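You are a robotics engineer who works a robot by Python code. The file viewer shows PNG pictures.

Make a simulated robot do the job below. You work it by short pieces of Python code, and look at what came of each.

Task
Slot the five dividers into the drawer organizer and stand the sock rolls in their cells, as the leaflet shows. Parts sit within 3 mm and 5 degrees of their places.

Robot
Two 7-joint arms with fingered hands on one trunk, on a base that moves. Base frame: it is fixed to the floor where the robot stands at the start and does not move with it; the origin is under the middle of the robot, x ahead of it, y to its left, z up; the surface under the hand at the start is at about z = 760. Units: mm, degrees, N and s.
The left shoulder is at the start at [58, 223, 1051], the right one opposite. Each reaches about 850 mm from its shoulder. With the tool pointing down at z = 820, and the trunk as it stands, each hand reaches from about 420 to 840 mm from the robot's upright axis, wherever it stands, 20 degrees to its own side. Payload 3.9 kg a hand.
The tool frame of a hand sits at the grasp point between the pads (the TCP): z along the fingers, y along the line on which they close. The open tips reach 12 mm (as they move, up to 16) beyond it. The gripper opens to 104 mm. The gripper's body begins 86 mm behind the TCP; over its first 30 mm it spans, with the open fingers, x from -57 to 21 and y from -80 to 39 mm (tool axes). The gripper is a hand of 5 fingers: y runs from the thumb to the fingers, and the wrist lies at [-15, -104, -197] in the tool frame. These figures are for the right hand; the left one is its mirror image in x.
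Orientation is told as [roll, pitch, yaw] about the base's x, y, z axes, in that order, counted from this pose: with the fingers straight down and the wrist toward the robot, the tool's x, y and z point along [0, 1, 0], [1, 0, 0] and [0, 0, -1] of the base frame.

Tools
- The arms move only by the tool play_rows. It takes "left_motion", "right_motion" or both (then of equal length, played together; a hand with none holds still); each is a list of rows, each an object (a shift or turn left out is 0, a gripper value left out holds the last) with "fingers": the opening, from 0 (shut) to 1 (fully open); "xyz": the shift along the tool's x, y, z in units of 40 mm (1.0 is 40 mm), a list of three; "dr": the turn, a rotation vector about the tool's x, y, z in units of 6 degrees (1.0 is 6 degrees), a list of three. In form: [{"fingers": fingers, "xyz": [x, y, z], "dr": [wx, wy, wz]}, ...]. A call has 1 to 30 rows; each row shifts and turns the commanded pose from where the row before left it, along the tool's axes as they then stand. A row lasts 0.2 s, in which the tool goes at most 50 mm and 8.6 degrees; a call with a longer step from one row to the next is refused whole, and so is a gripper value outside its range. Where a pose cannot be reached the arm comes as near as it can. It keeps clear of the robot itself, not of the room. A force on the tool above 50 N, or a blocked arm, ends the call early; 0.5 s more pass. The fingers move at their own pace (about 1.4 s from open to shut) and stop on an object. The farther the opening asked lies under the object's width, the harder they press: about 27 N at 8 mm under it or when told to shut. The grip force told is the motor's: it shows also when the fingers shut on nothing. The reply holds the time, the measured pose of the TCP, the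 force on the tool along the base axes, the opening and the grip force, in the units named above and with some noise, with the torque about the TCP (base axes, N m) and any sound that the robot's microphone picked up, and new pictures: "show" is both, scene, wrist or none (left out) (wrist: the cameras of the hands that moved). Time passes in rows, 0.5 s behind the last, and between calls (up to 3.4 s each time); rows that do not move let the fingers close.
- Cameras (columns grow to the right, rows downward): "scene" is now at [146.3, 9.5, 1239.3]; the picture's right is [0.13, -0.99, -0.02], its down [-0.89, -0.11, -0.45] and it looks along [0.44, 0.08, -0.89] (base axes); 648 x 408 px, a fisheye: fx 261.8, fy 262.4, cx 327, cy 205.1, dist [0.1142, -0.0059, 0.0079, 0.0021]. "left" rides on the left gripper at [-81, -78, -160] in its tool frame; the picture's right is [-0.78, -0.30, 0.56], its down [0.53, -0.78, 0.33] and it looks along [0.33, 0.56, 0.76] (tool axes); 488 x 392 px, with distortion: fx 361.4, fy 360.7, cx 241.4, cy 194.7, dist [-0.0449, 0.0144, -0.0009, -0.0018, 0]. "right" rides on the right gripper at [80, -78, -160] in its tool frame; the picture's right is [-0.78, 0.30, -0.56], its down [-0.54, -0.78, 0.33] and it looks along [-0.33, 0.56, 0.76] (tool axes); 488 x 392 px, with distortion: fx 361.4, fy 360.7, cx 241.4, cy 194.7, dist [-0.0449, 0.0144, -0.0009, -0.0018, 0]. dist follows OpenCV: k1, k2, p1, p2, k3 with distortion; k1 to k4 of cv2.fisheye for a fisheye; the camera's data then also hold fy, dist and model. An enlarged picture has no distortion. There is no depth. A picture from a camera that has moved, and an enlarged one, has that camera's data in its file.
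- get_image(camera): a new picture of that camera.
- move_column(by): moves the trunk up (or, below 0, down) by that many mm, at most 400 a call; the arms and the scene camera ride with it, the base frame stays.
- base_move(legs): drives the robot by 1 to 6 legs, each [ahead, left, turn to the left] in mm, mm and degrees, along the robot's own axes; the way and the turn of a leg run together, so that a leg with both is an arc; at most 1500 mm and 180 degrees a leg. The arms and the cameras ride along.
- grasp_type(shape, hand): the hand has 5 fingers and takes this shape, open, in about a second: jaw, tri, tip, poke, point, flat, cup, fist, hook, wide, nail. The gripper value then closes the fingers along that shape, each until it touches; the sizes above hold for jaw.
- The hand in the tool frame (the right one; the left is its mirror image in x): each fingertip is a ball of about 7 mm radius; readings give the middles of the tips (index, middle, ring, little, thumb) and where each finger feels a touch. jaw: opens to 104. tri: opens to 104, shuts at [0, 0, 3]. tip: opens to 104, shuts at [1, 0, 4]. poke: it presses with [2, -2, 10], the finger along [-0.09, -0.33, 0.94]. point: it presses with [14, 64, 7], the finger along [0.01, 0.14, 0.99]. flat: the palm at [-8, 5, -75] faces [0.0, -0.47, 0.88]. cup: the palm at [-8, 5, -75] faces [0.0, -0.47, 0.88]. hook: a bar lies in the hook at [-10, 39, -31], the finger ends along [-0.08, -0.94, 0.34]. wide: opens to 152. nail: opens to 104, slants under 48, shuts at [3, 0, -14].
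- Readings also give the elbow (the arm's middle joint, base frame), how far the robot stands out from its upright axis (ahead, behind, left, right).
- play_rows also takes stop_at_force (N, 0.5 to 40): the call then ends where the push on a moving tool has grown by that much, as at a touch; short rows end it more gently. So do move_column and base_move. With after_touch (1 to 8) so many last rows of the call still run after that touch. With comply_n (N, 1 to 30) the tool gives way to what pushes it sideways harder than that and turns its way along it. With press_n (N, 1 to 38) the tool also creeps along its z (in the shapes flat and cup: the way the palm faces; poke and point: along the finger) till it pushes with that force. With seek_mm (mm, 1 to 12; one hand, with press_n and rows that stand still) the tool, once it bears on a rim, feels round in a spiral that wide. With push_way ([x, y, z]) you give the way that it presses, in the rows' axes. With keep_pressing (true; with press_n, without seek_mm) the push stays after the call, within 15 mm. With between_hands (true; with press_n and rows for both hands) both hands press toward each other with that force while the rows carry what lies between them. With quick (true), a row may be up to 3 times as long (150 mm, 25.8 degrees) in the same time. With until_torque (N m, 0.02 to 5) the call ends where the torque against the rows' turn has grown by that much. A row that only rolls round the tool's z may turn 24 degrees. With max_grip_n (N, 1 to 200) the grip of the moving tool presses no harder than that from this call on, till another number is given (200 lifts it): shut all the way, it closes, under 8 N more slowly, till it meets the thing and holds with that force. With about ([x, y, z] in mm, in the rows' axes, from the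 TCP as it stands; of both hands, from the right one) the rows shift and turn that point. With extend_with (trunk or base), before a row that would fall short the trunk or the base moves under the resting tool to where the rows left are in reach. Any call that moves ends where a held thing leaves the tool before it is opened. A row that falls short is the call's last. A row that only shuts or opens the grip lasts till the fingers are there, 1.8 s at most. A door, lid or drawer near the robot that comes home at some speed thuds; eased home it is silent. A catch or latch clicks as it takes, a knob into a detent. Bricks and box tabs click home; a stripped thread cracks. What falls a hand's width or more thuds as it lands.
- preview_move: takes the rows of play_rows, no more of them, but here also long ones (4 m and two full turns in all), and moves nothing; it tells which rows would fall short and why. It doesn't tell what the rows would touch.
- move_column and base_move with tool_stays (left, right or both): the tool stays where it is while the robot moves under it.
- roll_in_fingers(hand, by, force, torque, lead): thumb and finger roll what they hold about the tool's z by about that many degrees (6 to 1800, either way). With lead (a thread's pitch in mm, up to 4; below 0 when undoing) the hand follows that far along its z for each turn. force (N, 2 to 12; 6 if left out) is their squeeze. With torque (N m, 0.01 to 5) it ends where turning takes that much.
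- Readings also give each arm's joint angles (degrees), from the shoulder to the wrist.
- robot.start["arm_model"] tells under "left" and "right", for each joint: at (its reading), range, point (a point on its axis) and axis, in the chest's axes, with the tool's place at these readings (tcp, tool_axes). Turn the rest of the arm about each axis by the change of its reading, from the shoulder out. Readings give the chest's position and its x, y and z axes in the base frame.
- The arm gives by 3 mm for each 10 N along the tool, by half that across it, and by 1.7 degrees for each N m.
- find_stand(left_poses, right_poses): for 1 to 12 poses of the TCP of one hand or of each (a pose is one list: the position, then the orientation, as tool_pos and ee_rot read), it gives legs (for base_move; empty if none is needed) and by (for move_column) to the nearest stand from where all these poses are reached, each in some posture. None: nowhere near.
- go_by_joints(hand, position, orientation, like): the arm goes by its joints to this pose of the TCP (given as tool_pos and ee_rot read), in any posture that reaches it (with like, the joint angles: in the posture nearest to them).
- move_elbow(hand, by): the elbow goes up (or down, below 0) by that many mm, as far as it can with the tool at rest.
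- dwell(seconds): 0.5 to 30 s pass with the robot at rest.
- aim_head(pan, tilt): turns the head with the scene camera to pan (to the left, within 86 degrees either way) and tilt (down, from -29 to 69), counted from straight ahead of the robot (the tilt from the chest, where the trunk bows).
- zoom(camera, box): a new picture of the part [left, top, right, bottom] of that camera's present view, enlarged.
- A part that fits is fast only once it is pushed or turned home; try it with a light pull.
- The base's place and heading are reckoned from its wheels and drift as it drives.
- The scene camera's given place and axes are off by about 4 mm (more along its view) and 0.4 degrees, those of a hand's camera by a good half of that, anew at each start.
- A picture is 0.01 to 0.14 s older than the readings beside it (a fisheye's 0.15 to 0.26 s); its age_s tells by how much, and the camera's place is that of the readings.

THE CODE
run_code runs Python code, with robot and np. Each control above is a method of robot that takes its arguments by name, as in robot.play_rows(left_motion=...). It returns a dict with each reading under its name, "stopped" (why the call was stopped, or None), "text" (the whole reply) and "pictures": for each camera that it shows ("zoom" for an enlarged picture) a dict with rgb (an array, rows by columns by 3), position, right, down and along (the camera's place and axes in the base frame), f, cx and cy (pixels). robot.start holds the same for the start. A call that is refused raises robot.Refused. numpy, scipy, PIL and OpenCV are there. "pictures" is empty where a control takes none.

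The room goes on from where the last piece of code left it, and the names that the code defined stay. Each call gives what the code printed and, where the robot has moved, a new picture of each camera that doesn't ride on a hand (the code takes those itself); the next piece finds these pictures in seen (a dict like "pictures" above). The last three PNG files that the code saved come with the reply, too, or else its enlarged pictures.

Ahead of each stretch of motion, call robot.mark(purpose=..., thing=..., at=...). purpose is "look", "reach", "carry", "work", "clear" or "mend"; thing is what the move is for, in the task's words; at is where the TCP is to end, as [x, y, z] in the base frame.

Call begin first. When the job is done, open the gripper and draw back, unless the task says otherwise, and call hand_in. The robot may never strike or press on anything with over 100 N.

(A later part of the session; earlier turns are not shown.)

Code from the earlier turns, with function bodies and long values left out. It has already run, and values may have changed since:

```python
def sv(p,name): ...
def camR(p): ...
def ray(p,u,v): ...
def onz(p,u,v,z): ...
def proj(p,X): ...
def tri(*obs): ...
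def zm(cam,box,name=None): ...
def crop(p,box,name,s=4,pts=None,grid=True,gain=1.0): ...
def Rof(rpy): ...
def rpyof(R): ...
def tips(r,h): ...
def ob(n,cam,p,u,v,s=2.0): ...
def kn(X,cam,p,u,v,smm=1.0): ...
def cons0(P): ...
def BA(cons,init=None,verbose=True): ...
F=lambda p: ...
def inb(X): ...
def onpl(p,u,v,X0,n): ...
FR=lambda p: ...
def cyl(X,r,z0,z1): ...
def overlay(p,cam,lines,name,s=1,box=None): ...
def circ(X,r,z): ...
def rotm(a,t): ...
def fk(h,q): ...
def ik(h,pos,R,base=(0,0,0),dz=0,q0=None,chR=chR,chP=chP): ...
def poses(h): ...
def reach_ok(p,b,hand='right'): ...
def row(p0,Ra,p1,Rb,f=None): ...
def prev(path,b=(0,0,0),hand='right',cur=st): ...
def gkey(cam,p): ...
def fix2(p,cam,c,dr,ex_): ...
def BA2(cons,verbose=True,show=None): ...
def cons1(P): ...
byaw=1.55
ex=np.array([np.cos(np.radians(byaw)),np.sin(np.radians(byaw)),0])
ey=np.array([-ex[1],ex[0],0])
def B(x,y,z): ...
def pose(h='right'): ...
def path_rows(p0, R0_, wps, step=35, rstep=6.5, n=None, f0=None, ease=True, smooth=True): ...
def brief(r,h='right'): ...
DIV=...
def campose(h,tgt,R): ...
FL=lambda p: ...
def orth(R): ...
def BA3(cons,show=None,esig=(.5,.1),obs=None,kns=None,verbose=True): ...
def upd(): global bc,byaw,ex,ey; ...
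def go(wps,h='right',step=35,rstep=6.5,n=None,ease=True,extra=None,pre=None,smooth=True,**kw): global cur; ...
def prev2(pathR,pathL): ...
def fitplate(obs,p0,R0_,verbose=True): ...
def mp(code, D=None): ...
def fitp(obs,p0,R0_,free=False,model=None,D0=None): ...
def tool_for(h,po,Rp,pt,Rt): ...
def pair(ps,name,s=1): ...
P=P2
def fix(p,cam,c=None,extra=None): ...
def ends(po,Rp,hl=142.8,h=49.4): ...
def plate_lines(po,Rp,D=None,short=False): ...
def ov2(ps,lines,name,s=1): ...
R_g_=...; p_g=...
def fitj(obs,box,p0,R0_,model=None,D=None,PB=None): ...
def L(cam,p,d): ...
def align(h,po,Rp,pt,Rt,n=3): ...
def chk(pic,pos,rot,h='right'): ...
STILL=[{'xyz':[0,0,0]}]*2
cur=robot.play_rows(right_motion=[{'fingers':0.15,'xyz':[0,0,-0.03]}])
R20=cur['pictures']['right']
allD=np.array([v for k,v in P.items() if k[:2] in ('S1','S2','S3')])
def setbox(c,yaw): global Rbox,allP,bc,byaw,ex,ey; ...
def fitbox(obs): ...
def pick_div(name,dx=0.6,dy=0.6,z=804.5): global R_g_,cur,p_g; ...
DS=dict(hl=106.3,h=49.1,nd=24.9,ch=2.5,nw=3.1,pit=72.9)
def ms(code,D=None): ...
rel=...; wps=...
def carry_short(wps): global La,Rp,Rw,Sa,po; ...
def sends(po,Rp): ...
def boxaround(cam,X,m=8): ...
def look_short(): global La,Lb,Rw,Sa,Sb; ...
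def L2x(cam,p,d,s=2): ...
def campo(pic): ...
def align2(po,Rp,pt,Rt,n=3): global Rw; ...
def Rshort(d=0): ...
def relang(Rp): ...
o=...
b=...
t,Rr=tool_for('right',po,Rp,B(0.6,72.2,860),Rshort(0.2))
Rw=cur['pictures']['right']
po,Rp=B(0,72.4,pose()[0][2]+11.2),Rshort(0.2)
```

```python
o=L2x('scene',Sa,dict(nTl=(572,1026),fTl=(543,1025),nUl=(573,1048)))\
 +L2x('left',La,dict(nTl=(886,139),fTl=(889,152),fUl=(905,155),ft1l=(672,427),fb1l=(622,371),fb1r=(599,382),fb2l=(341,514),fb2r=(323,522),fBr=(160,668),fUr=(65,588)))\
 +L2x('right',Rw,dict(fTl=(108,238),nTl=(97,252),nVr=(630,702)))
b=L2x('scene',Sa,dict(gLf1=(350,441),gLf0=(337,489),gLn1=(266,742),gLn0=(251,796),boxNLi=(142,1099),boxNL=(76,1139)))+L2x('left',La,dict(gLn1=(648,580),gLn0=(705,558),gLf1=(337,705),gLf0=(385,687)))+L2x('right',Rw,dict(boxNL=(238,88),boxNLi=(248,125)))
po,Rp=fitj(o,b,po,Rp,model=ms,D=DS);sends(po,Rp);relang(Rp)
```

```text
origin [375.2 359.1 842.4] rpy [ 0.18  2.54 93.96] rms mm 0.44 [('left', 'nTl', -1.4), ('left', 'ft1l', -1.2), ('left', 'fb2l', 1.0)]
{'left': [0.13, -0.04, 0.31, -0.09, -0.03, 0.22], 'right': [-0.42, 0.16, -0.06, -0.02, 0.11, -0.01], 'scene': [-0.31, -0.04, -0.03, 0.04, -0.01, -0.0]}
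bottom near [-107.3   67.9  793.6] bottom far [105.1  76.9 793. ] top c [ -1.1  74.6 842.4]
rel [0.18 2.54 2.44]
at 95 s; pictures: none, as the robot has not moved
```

```python
t,Rr=tool_for('right',po,Rp,B(-0.2,72.9,842.4),Rshort(0.8)@rotm([0,1,0],np.radians(0.8)));print(t.round(1),rpyof(Rr).round(2))
go([(t,Rr),(t+[0,0,-28],Rr)],step=3.5,rstep=1.2,ease=False,smooth=False,stop_at_force=6,extra=STILL,show='wrist');print(cur['right_fingertips'],cur.get('right_touch'),cur.get('right_mean force'))
Rw=cur['pictures']['right'];po,Rp=B(0,72.4,818.6),Rshort(0.2);look_short()
```

```text
[378.6 358.8 832.1] [-2.43 -3.23 94.18]
stopped stopped in row 11 (right hand): the force on the tool changed by as much as was asked; the commanded pose now lies on the row's line, as far along as the tool got | pos [378.8, 358.1, 808.3] rot [-2.3, -3.3, 94.5] F [0.3, 2.0, 2.2] T [0.0, 0.01, -0.02] w 0.2 g 8.9
["right joints allow a turn about the tool's z of: [150.0, -30.0]", "stopped in row 11 (right hand): the force on the tool changed by as much as was asked; the commanded pose now lies on the row's line, as far along as the tool got"]
[[8.5, 7.2, 4.7], [-7.6, 6.3, 3.4], [-25.2, -4.1, -66.3], [-37.1, -5.7, -69.6], [0.9, -8.6, 3.6]] [[9.4, 1.7, 4.2], [-8.0, 0.9, 4.1], None, None, [0.3, -3.1, 2.7]] None
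bottom near [-106.3   72.   769.5] bottom far [106.3  72.8 769.5] top c [  0.   72.4 818.6]
at 98 s; pictures: scene, z1.png, z2.png, z3.png
```

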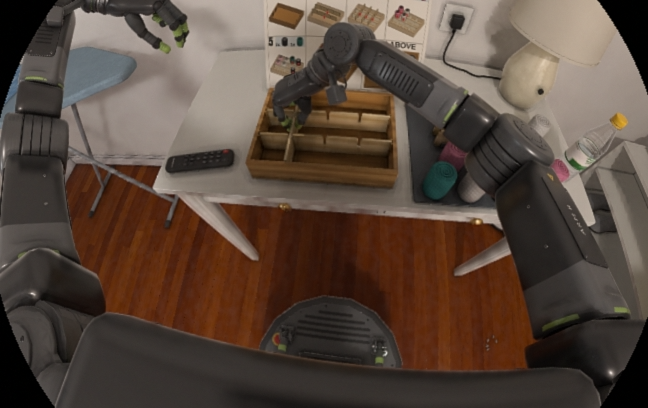

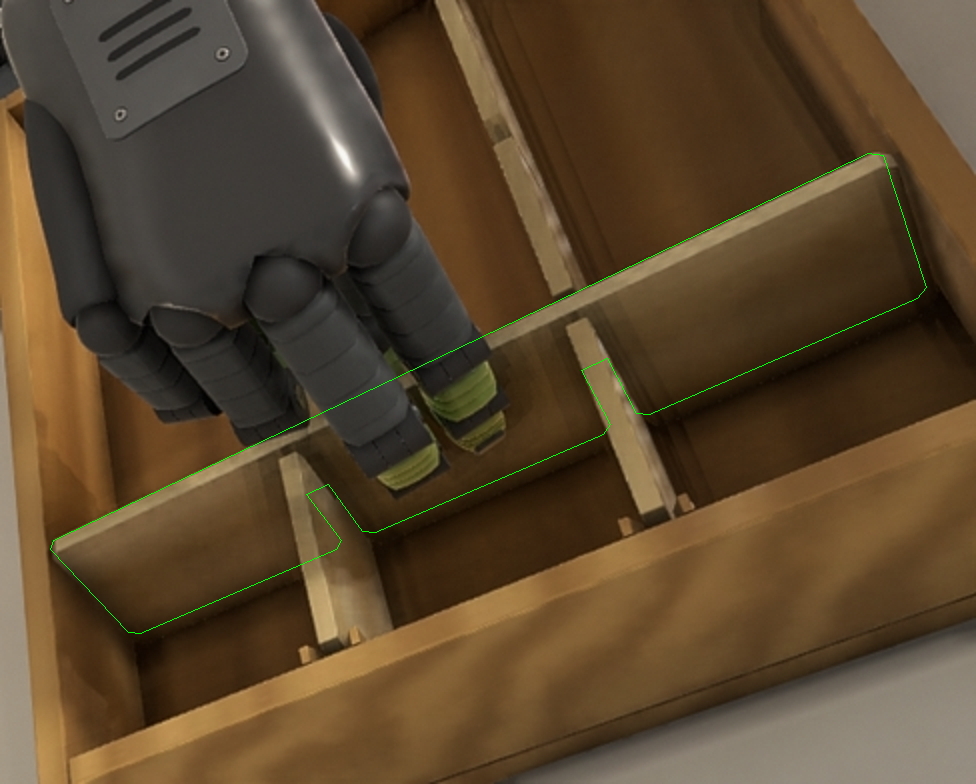

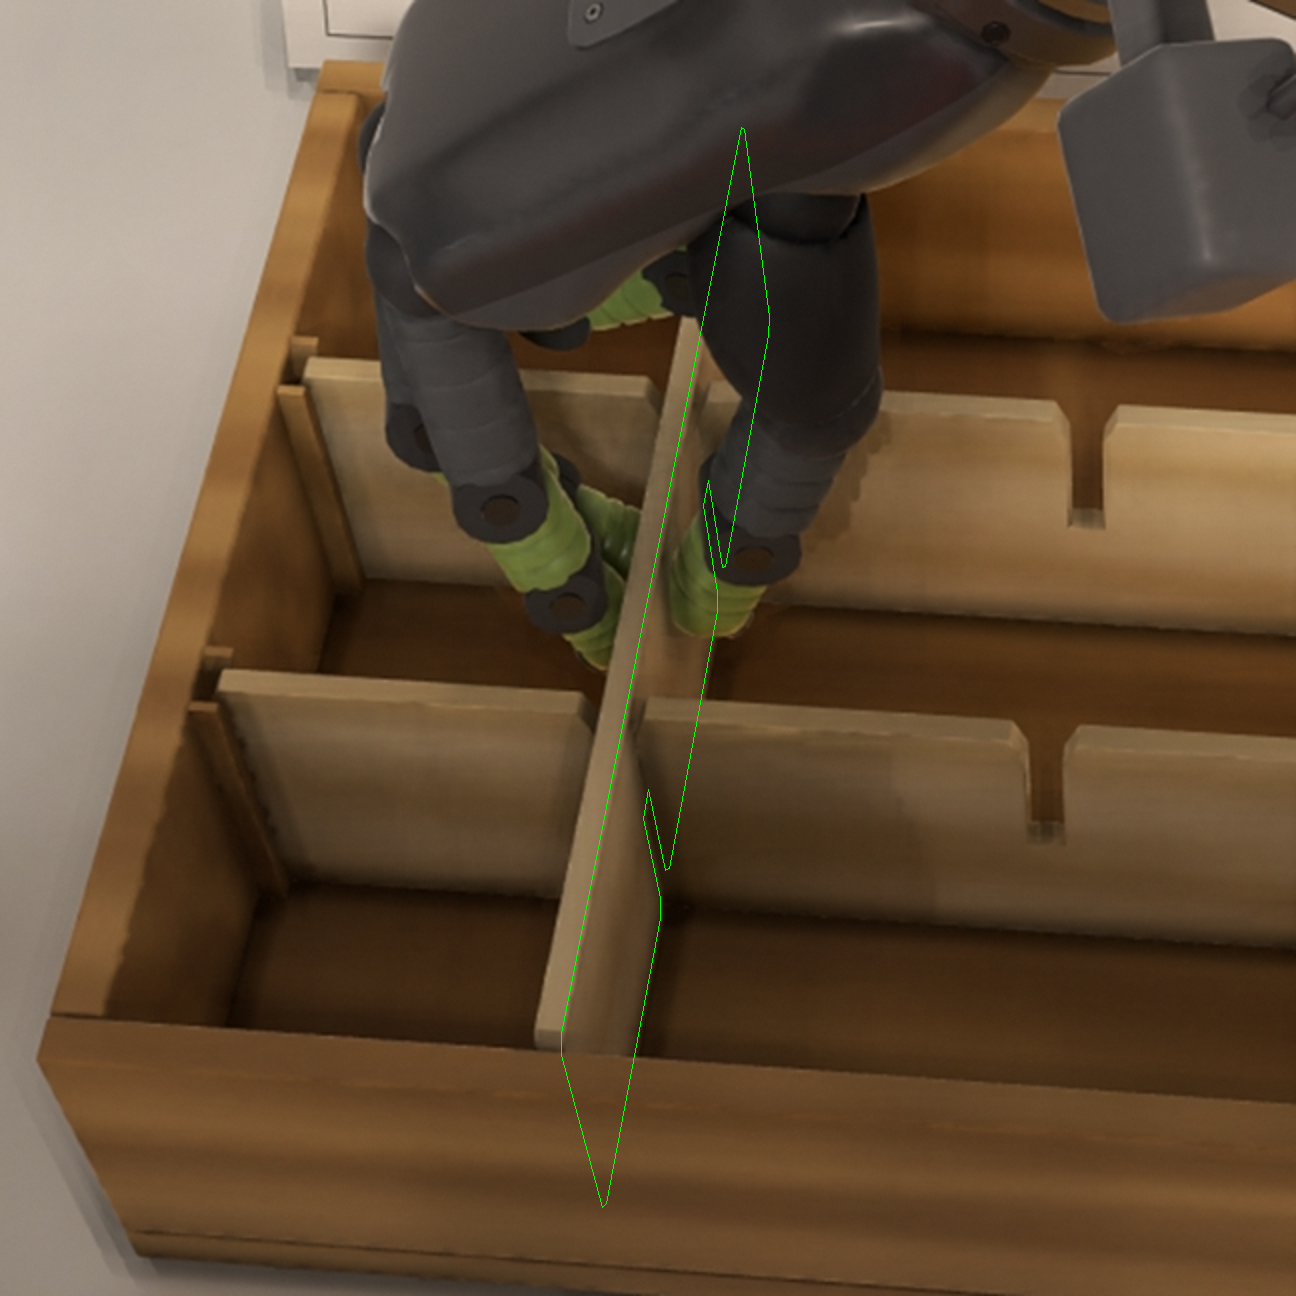

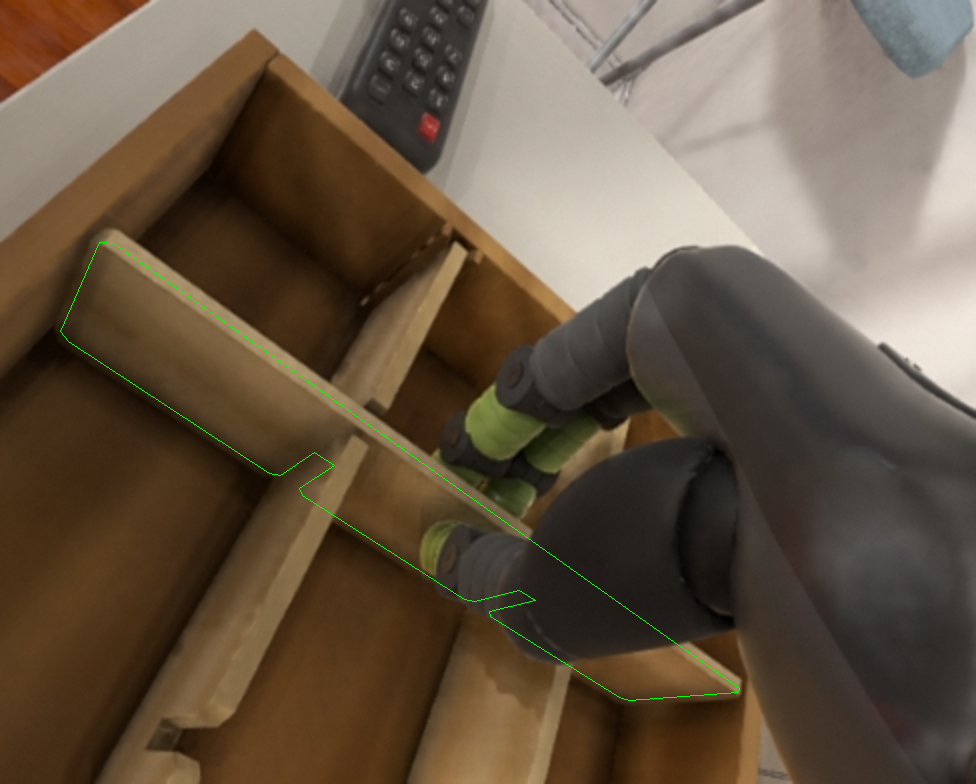

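```python
def to_div(name,nm,off=0.0):
    global cur,R20
    p,R=pose();g=DIV[name]+ex*0.9+ey*off;g[2]=804;Rg=Rof([0,0,1.75])
    robot.mark(purpose='clear',thing='seated short divider',at=[float(p[0]),float(p[1]),860])
    cur=robot.play_rows(right_motion=[{'fingers':0.15,'xyz':[0,0,-0.02]}])
    robot.mark(purpose='reach',thing=nm,at=[float(x) for x in g])
    p,R=pose()
    go([(p+[0,0,30],R,0.15),(p+[8,-45,66],Rof([0,0,78]),0.13),([g[0]-5,30,885],Rof([0,0,18]),0.13),([g[0],g[1]+4,862],Rg,0.13),([g[0],g[1],840 if name=='S1' else 834],Rg,0.13)],step=38,extra=STILL,show='wrist')
    R20=cur['pictures']['right'];chk(R20,cur['right_tool_pos'],cur['right_ee_rot']);print('goal',g.round(1))
    crop(R20,[0,130,400,392],'z2.png',s=3,pts=proj(FR(R20),allD))
to_div('S2','second short divider')
S21a=zm('scene',[243,82,325,185]);S21b=zm('scene',[320,85,405,192]);pair([(S21a,'scene'),(S21b,'scene')],'z1.png')
```

```text
stopped None | pos [434.0, -74.8, 833.8] rot [0.2, -0.2, 1.8] F [0.5, -0.5, -0.5] T [-0.01, 0.05, 0.03] w 15.4 g 0.2
["right joints allow a turn about the tool's z of: [150.0, -120.0]"]
[  78.4  -76.7 -158.2] [-0.333  0.555  0.762] [-0.777  0.297 -0.555]
goal [433.6 -75.2 804. ]
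at 104 s; pictures: scene, z2.png, z1.png
```

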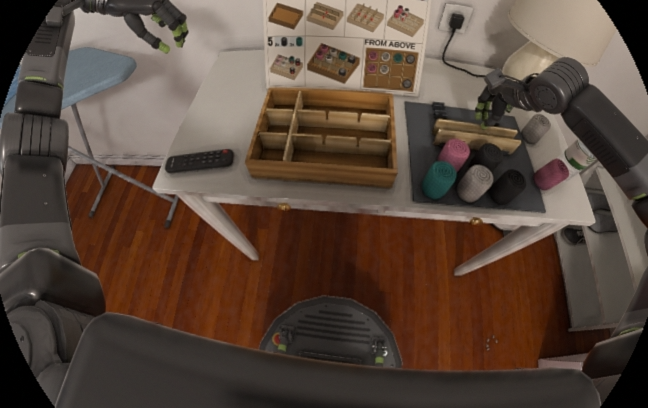

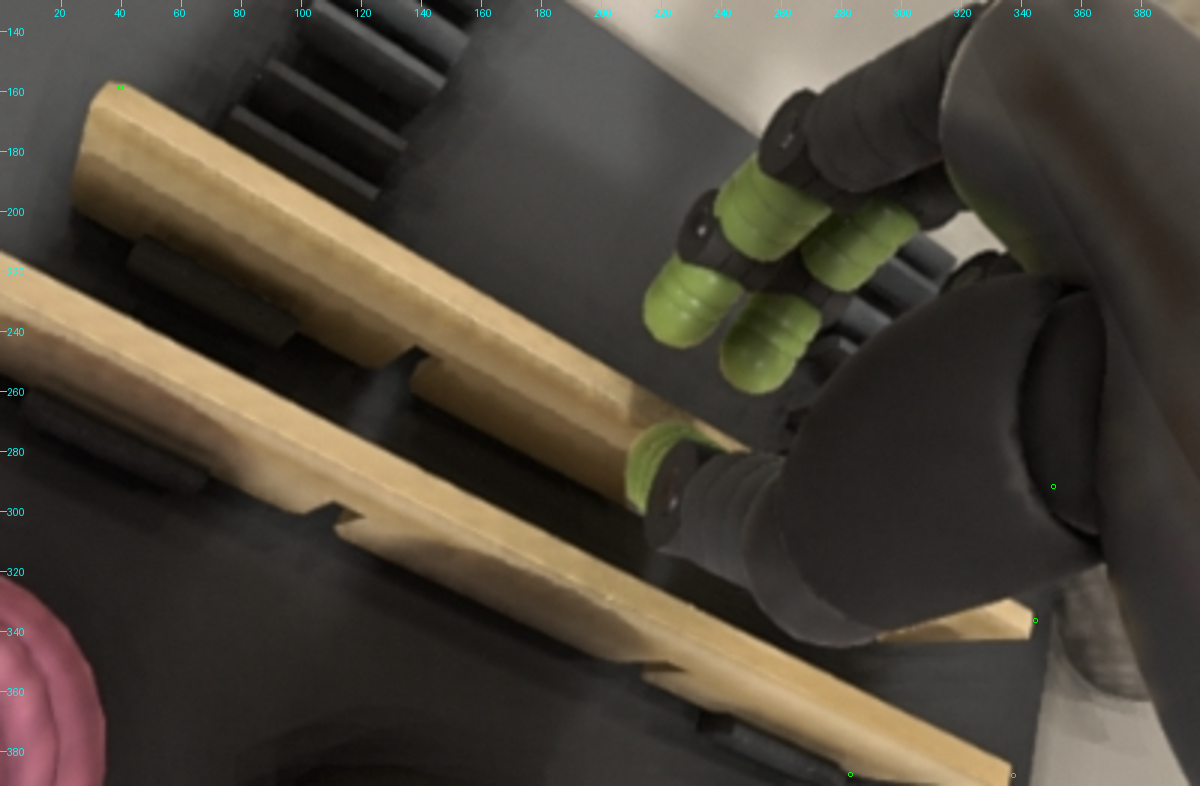

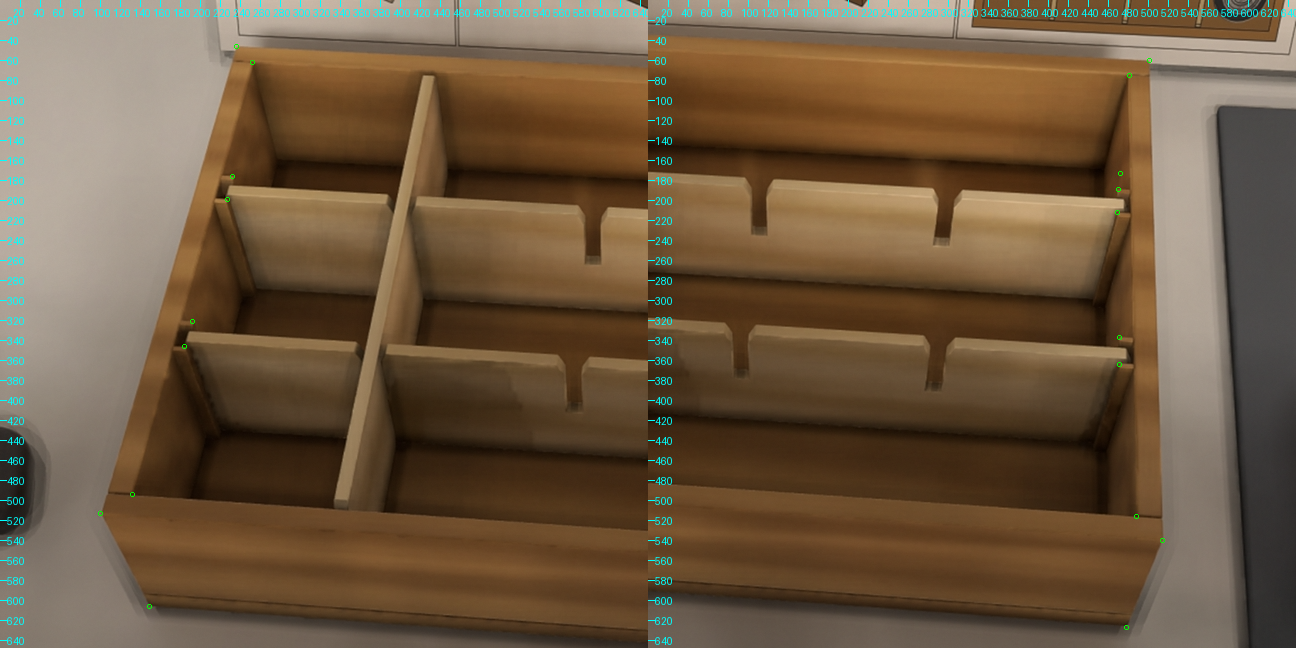

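```python
def notch_check():
  for nm,pts in NP:
    for p_,uvs in pts:
        X=np.array([inb(onz(F(p_),*uv,818.5)) for uv in uvs]);print(nm,X[:,0].round(1).tolist(),'centres',((X[0::2,1]+X[1::2,1])/2).round(1))
NP=[('far',[(S21a,[(580,205),(609,207)]),(S21b,[(98,177),(125,179),(286,188),(314,190)])]),('near',[(S21a,[(559,355),(591,357)]),(S21b,[(78,323),(109,325),(277,336),(308,338)])])];notch_check()
def fetch_short(name,nm,yb,dx,dy,z=804.5,off=0.0):
    global rel,wps
    if pick_div(name,dx,dy,z):
        p,R=pose();tgt=B(0.3-off,yb+2,807)
        robot.mark(purpose='carry',thing=nm,at=[float(x) for x in tgt])
        rel=(R_g_.T@(DIV[name]-p_g),R_g_.T@rotm([0,0,1],np.radians(1.75)));h=tgt.copy();h[2]=865
        zt=895 if name=='S1' else 885
        wps=[(p+[0,0,28],R),(p+[0,3,zt-p[2]-12],R),([(p[0]+h[0])/2+12,p[1]+(h[1]-p[1])*0.45,zt],Rof([0,0,30])),([h[0]+10,h[1]-45,zt-5],Rof([0,0,76])),(h,Rof([0,0,byaw+90]))]
        rows,_=path_rows(p,R,wps,step=30,rstep=6);tx=robot.preview_move(right_motion=rows)['text'];print(len(rows),tx.split('\n')[0])
        if tx.startswith('every'): carry_short(wps);look_short()
fetch_short('S2','second short divider into the middle notches',-1.1,0.6,1.4)
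```

```text
far [39.1, 38.9] centres [-1.6]
far [39.2, 38.9, 39.0, 38.8] centres [ -1.1 -74.3]
near [-34.2, -34.2] centres [-1.8]
near [-34.1, -34.1, -34.3, -34.3] centres [ -1.5 -74.6]
stopped None | pos [435.5, -73.2, 801.9] rot [0.2, -0.2, 1.8] F [-0.8, 0.3, 0.3] T [-0.02, 0.0, 0.02] w 15.4 g 0.1
["right joints allow a turn about the tool's z of: [150.0, -120.0]"]
None
stopped None | pos [435.5, -73.2, 801.7] rot [0.2, -0.2, 1.8] F [-0.8, -0.3, -1.3] T [0.01, 0.0, -0.01] w 2.7 g 8.9
["right joints allow a turn about the tool's z of: [150.0, -120.0]"]
[[9.1, 7.2, 3.8], [-9.9, 7.2, 3.7], [-25.9, -7.2, -59.5], [-37.2, -7.5, -64.8], [-0.3, -9.2, 2.8]] [[8.7, 2.4, 3.2], [-9.8, 2.4, 4.6], None, None, [-0.5, -3.0, 1.9]]
22 every row is in reach
stopped None | pos [377.2, 284.2, 862.7] rot [0.2, 0.0, 91.7] F [0.3, -0.3, -0.3] T [-0.02, 0.02, -0.03] w 0.4 g 8.7
["right joints allow a turn about the tool's z of: [180.0, -50.0]"]
[[8.4, 5.5, 4.3], [-8.9, 6.8, 4.2], [-25.9, -4.4, -65.1], [-37.1, -5.6, -71.6], [0.2, -8.6, 3.1]] [[8.5, 0.9, 4.1], [-9.0, 1.1, 4.6], None, None, [0.4, -4.5, 3.2]] [212.7, -57.1, 1006.2]
bottom near [-105.4   -3.6  827.8] bottom far [107.2  -3.1 827.8] top c [  0.9  -3.2 876.9]
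at 113 s; pictures: scene, z1.png, z2.png, z3.png
```

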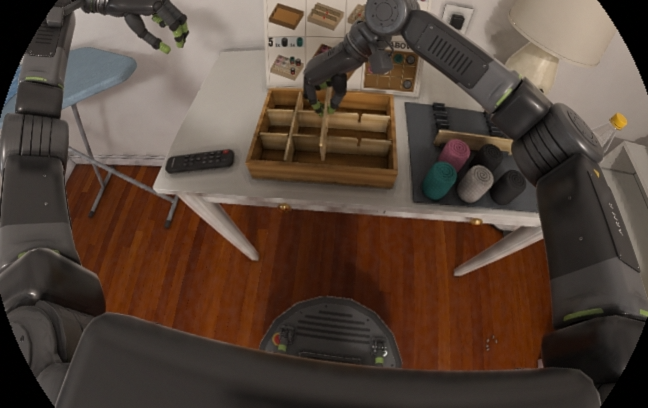

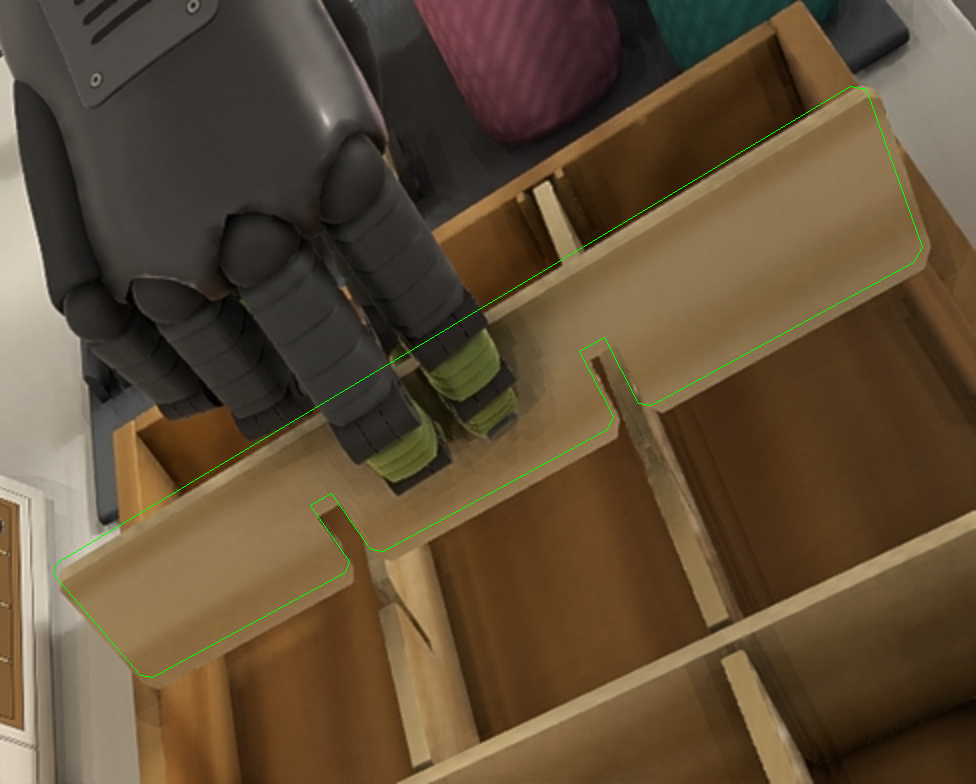

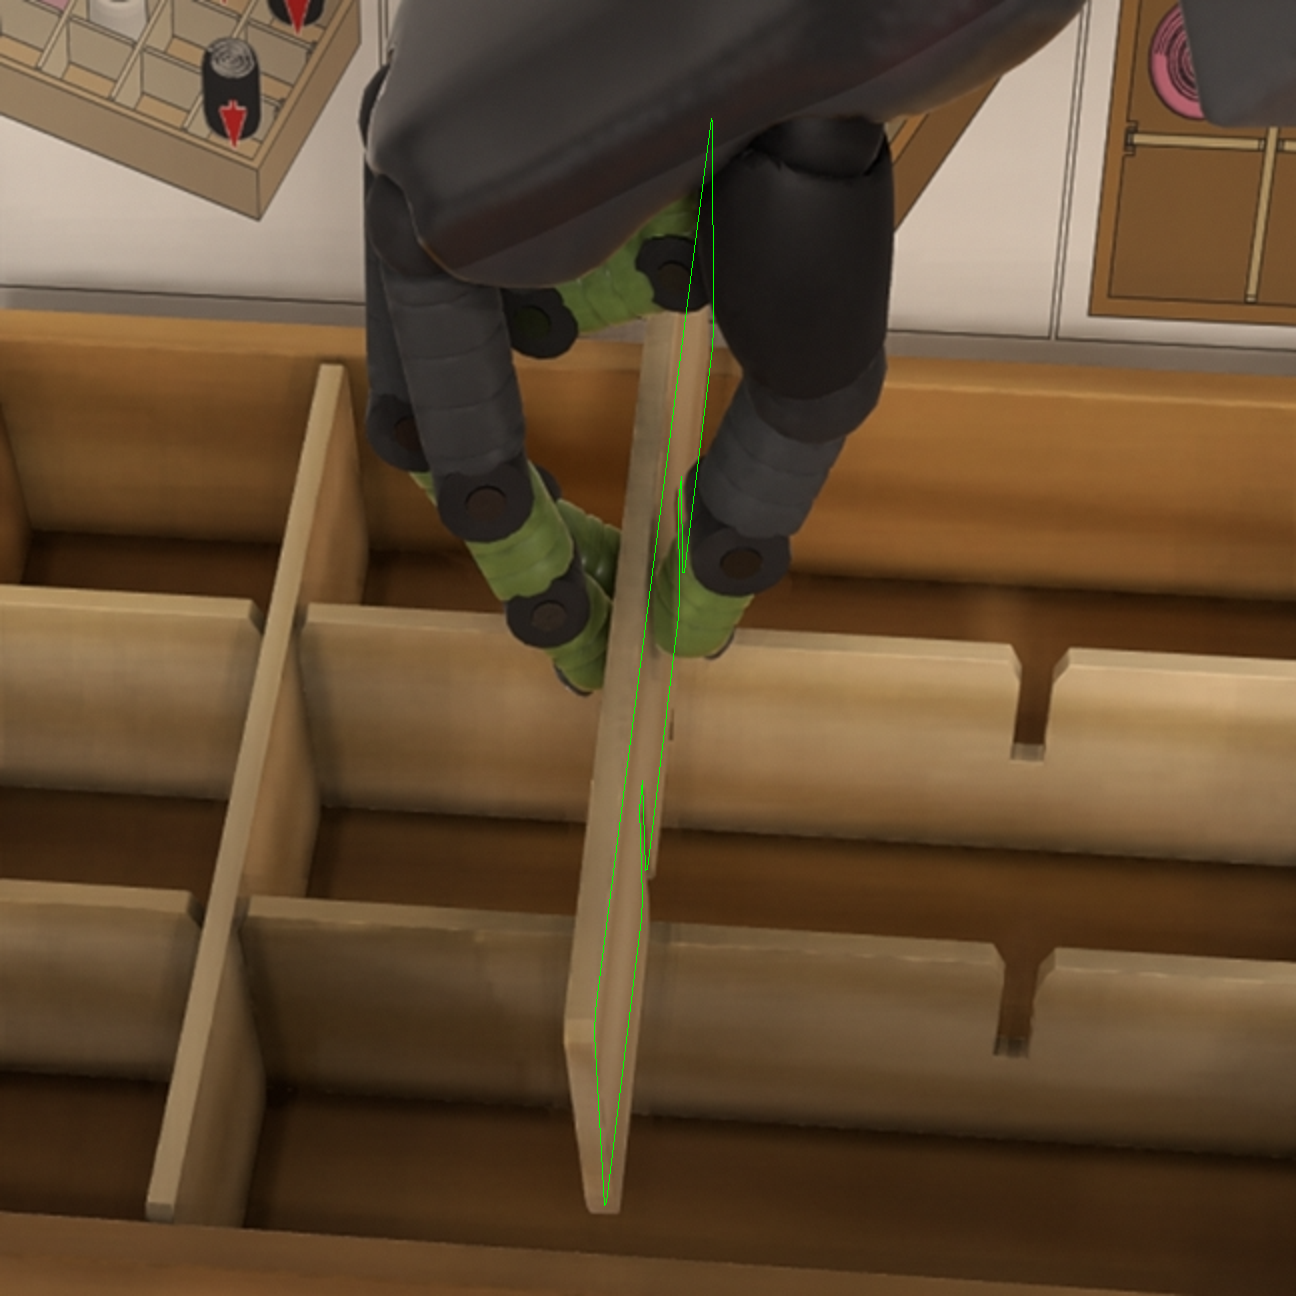

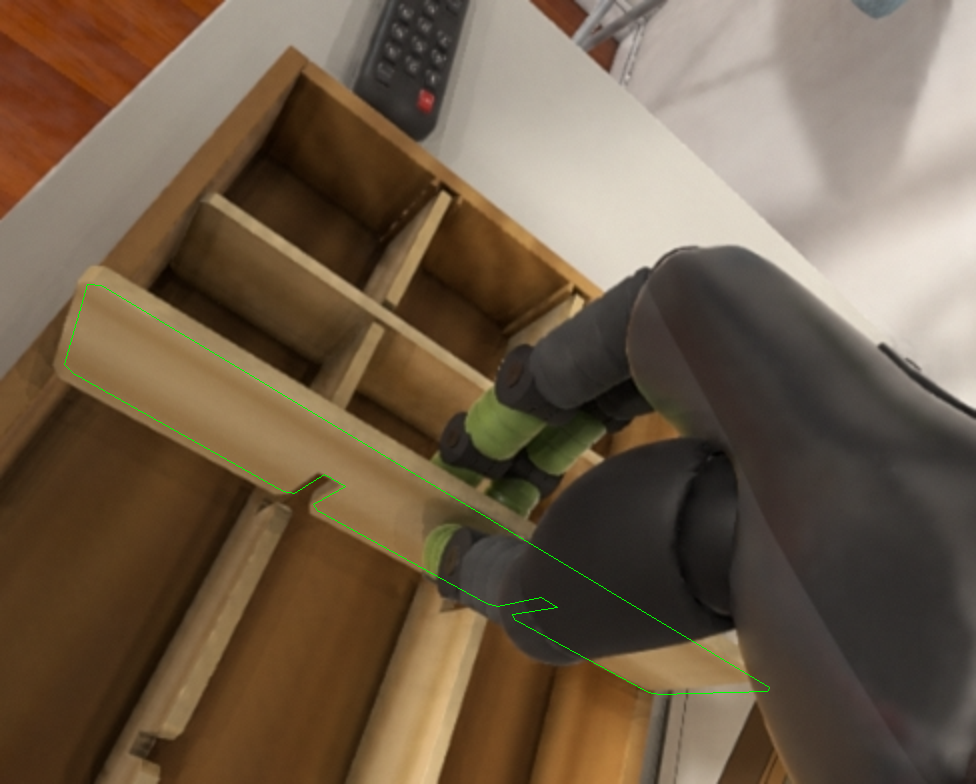

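```python
for k,(p_,uv) in dict(nf2l=(S21b,(98,177)),nf2r=(S21b,(125,179)),nf3l=(S21b,(286,188)),nf3r=(S21b,(314,190)),nn2l=(S21b,(78,323)),nn2r=(S21b,(109,325)),nn3l=(S21b,(277,336)),nn3r=(S21b,(308,338)),nf1l=(S21a,(389,195)),nf1r=(S21a,(417,197)),nn1l=(S21a,(357,342)),nn1r=(S21a,(388,345))).items():
    P[k]=onz(F(p_),*uv,818.5);print(k,inb(P[k]),end=' ')
o=L2x('scene',Sa,dict(nTl=(594,1021),fTl=(565,1020),nUl=(594,1045),nVl=(619,1213),fVl=(590,1212),nt1r=(654,879)))\
 +L2x('left',La,dict(nTl=(868,87),fTl=(871,97),fUl=(886,100),fVl=(930,251),fBl=(922,268),ft1l=(662,412),ft1r=(616,438),fb1l=(617,351),fb1r=(594,364),ft2l=(391,559),ft2r=(351,581),fb2l=(339,507),fb2r=(320,517),fBr=(160,688),fUr=(60,587)))\
 +L2x('right',Rw,dict(fTl=(101,266),nTl=(91,280),nBl=(63,381),nt1l=(281,494),nVr=(655,695)))
b=L2x('scene',Sa,dict(nf3l=(1012,645),nf3r=(1070,648),nn3l=(995,942),nn3r=(1056,947),nf1l=(251,599),nf1r=(310,603),nn1l=(188,892),nn1r=(252,897)))+L2x('left',La,dict(gRn1=(517,198),gRn0=(555,175),boxFR=(113,432),boxFRi=(138,431),boxNR=(800,0),boxNRi=(776,32)))+L2x('right',Rw,dict(boxNL=(290,45),boxNLi=(300,74)))
po,Rp=fitj(o,b,po,Rp,model=ms,D=DS);sends(po,Rp);relang(Rp)
```

```text
nf2l [ 39.2   4.2 818.5] nf2r [ 38.9  -6.4 818.5] nf3l [ 39.  -68.9 818.5] nf3r [ 38.8 -79.7 818.5] nn2l [-34.1   4.2 818.5] nn2r [-34.1  -7.3 818.5] nn3l [-34.3 -68.9 818.5] nn3r [-34.3 -80.2 818.5] nf1l [ 38.7  77.3 818.5] nf1r [ 38.5  66.4 818.5] nn1l [-34.   77.5 818.5] nn1r [-34.5  66.1 818.5] origin [377.4 282.9 876.1] rpy [-0.28  3.31 92.38] rms mm 0.54 [('left', 'nTl', -1.9), ('right', 'nt1l', -2.1), ('right', 'nVr', -1.0), ('left', 'gRn0', 1.1)]
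{'left': [1.08, -0.67, 0.07, 0.03, -0.06, 0.01], 'right': [0.18, 0.14, -0.11, 0.09, 0.01, -0.04], 'scene': [-0.23, 0.29, -0.15, -0.01, -0.01, -0.03]}
bottom near [-106.9   -6.1  826.5] bottom far [105.7  -2.8 827.6] top c [ -0.9  -1.6 876.1]
rel [-0.28  3.31  0.86]
at 113 s; pictures: none, as the robot has not moved
```

```python
t,Rr=tool_for('right',po,Rp,B(0.1,-1.3,819+49.5+3),Rshort(0.2)@rotm([0,1,0],np.radians(0.6)));print(t.round(1),rpyof(Rr).round(2))
go([(t,Rr),(t+[0,0,-14],Rr)],step=3.5,rstep=1.2,ease=False,smooth=False,stop_at_force=4,extra=STILL+STILL[:1],show='wrist');print(cur['right_fingertips'],cur.get('right_touch'),cur.get('right_mean force'))
Rw=cur['pictures']['right'];po,Rp=B(0,-1.4,pose()[0][2]+13.4),Rshort(0.2);look_short()
```

```text
[378.1 285.2 858.2] [ 0.52 -2.71 91.02]
stopped None | pos [378.5, 285.0, 846.1] rot [0.5, -2.4, 91.1] F [-3.7, 0.0, -0.2] T [-0.01, -0.06, 0.04] w 0.5 g 9.2
["right joints allow a turn about the tool's z of: [180.0, -50.0]"]
[[8.4, 5.5, 4.3], [-8.9, 6.8, 4.2], [-25.9, -4.4, -65.1], [-37.1, -5.6, -71.6], [1.4, -9.3, 2.7]] [[9.6, 0.6, 3.9], [-8.5, 2.0, 3.0], None, None, [0.8, -3.5, 3.1]] [-2.8, -0.08, 0.69]
bottom near [-106.3   -1.8  810.4] bottom far [106.3  -1.  810.4] top c [ -0.   -1.4 859.5]
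at 115 s; pictures: scene, z1.png, z2.png, z3.png
```

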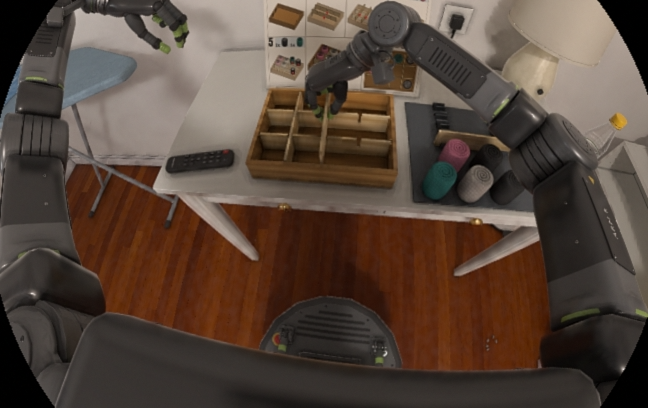

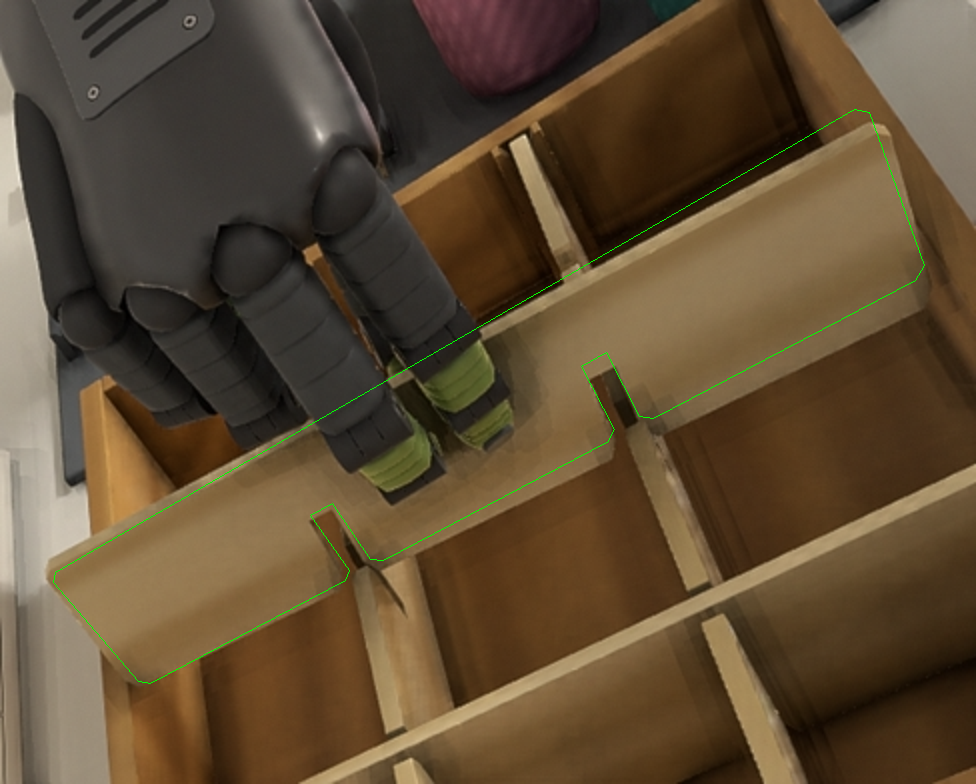

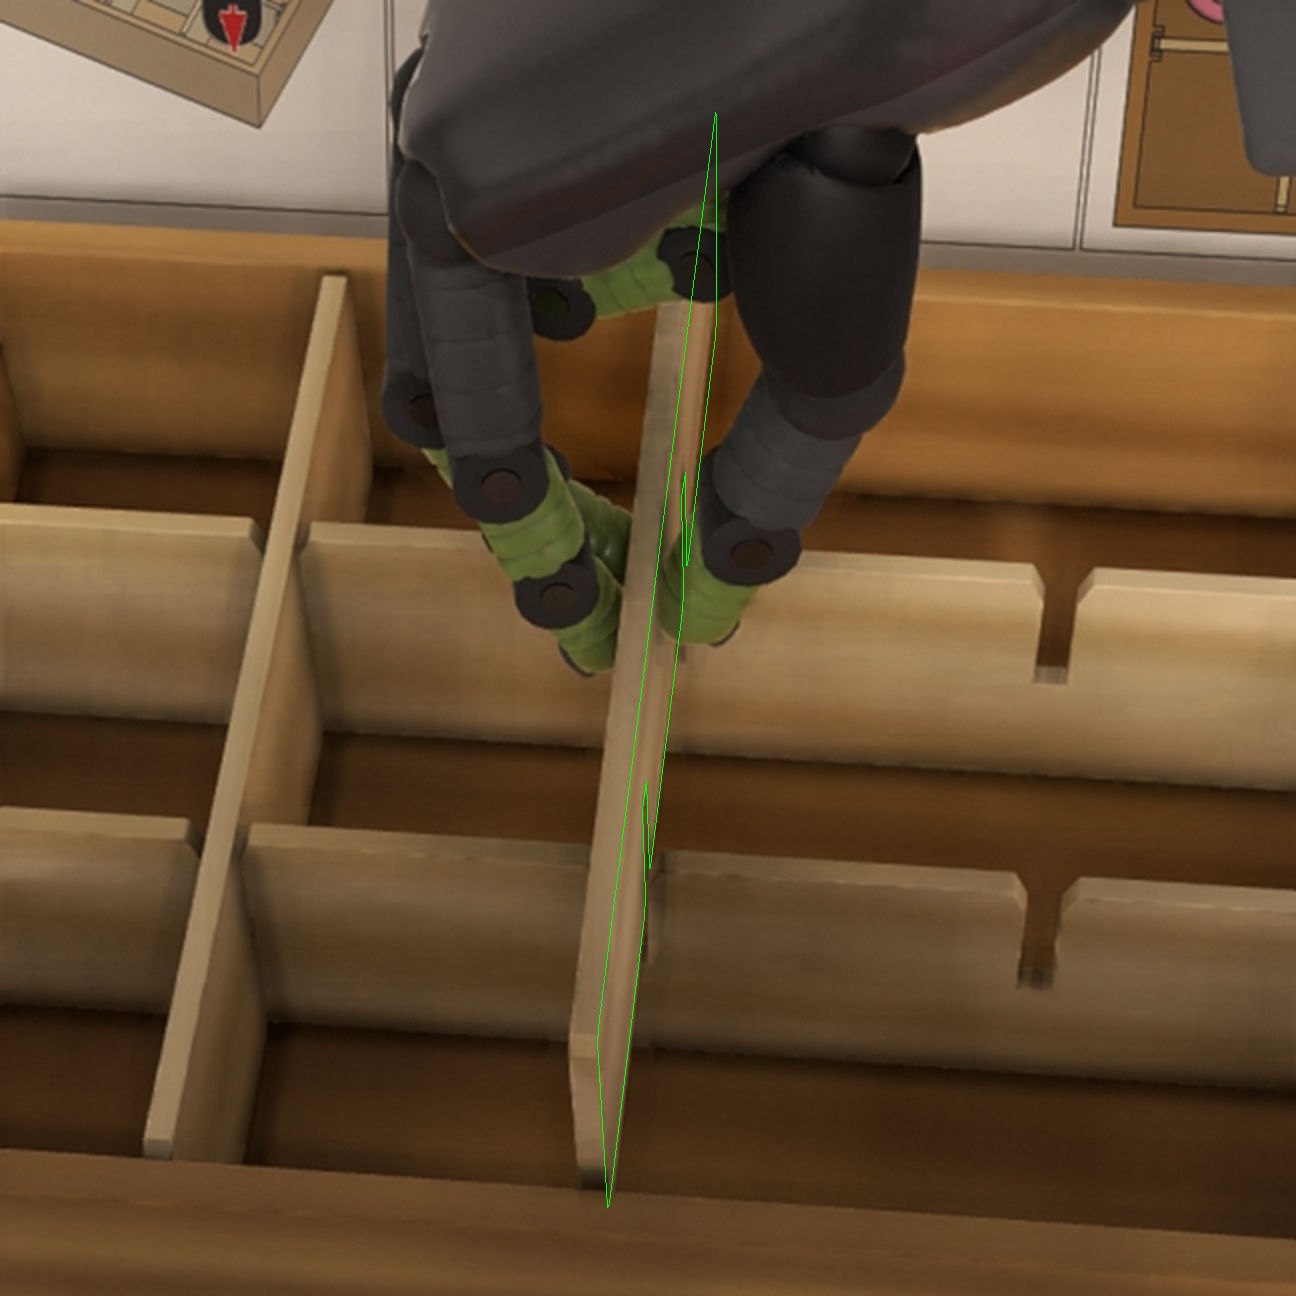

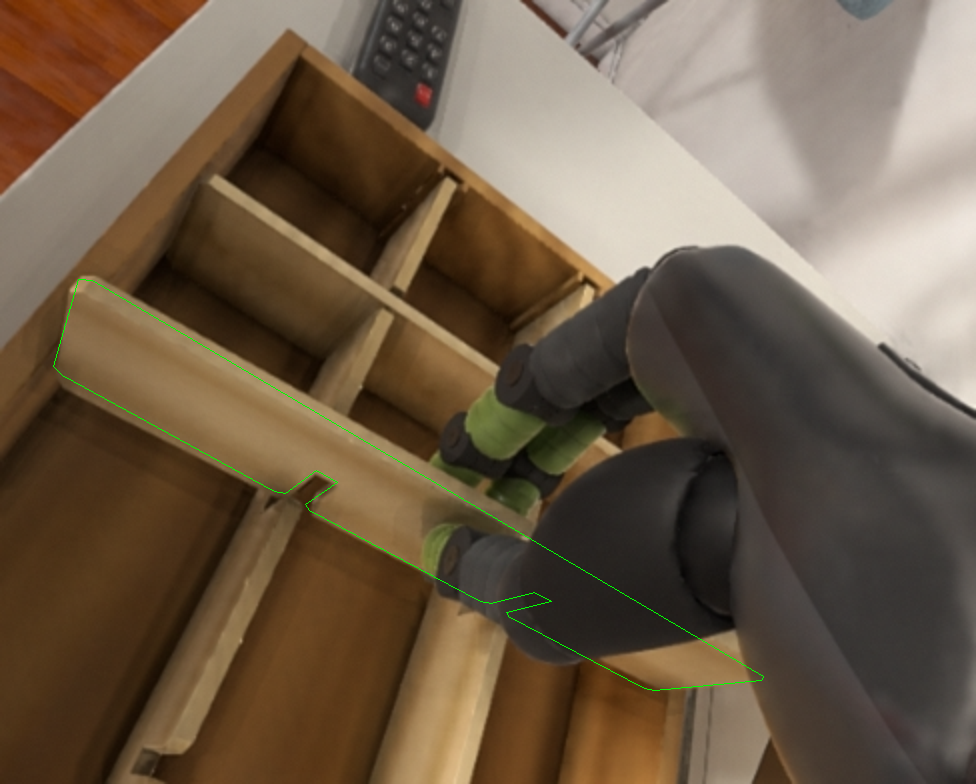

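```python
o=L2x('scene',Sa,dict(nTl=(598,1035),fTl=(569,1034),nUl=(598,1059)))\
 +L2x('left',La,dict(nTl=(873,123),fTl=(876,135),fUl=(890,138),fVl=(931,291),fBl=(921,309),fb1l=(612,369),fb1r=(589,380),ft1r=(606,461),fb2l=(333,510),fb2r=(314,519),fBr=(145,685),fUr=(47,574)))\
 +L2x('right',Rw,dict(fTl=(93,277),nTl=(82,291),nVr=(654,690)))
b=L2x('scene',Sa,dict(nf3l=(1034,563),nf3r=(1094,568),nn3l=(1014,872),nn3r=(1079,877),nf1l=(251,518),nf1r=(312,522),nn1l=(187,818),nn1r=(252,823)))+L2x('left',La,dict(gRn1=(492,150),gRn0=(530,127),boxFR=(81,390),boxFRi=(105,389)))+L2x('right',Rw,dict(boxNL=(289,30),boxNLi=(298,60)))
po,Rp=fitj(o,b,po,Rp,model=ms,D=DS);sends(po,Rp);relang(Rp)
```

```text
origin [377.9 282.6 858.9] rpy [-2.42 -0.68 91.44] rms mm 0.52 [('left', 'nTl', -1.6), ('left', 'ft1r', 1.5), ('left', 'fUr', 1.0)]
{'left': [0.14, 0.19, 0.13, 0.05, -0.04, 0.08], 'right': [0.61, -0.38, 2.41, 0.07, -0.15, 0.0], 'scene': [-0.24, 0.03, -0.07, -0.05, -0.01, -0.0]}
bottom near [-104.5   -1.2  805.4] bottom far [107.9  -1.6 814.3] top c [-4.000e-01 -2.000e+00  8.589e+02]
rel [-2.42 -0.68 -0.08]
at 115 s; pictures: none, as the robot has not moved
```

```python
t,Rr=tool_for('right',po,Rp,B(-1.0,-1.6,858.5),Rshort(0.0));print(t.round(1),rpyof(Rr).round(2))
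go([(t,Rr),(t+[0,0,-1],Rr),(t+[0,0,-13],Rr)],step=3.5,rstep=1.2,ease=False,smooth=False,stop_at_force=5,extra=STILL+STILL[:1],show='wrist');print(cur['right_fingertips'],cur.get('right_touch'),cur.get('right_mean force'))
Rw=cur['pictures']['right'];po,Rp=B(0,-1.4,pose()[0][2]+13),Rshort(0.0);look_short()
```

```text
[377.4 285.2 845.6] [ 2.92 -1.7  91.11]
stopped stopped in row 7 (right hand): the force on the tool changed by as much as was asked; the commanded pose now lies on the row's line, as far along as the tool got | pos [379.1, 285.8, 836.1] rot [2.6, -2.0, 90.8] F [2.1, -0.4, 1.0] T [-0.01, 0.01, 0.0] w 0.5 g 8.9
["right joints allow a turn about the tool's z of: [170.0, -50.0]", "stopped in row 7 (right hand): the force on the tool changed by as much as was asked; the commanded pose now lies on the row's line, as far along as the tool got"]
[[8.4, 5.5, 4.3], [-8.6, 7.0, 4.0], [-25.9, -4.4, -65.1], [-37.1, -5.6, -71.6], [0.2, -9.3, 3.5]] [[9.2, 0.8, 4.5], [-8.7, 1.3, 3.8], None, None, [0.4, -4.2, 3.5]] None
bottom near [-106.3   -1.4  800. ] bottom far [106.3  -1.4 800. ] top c [ -0.   -1.4 849.1]
at 117 s; pictures: scene, z1.png, z2.png, z3.png
```

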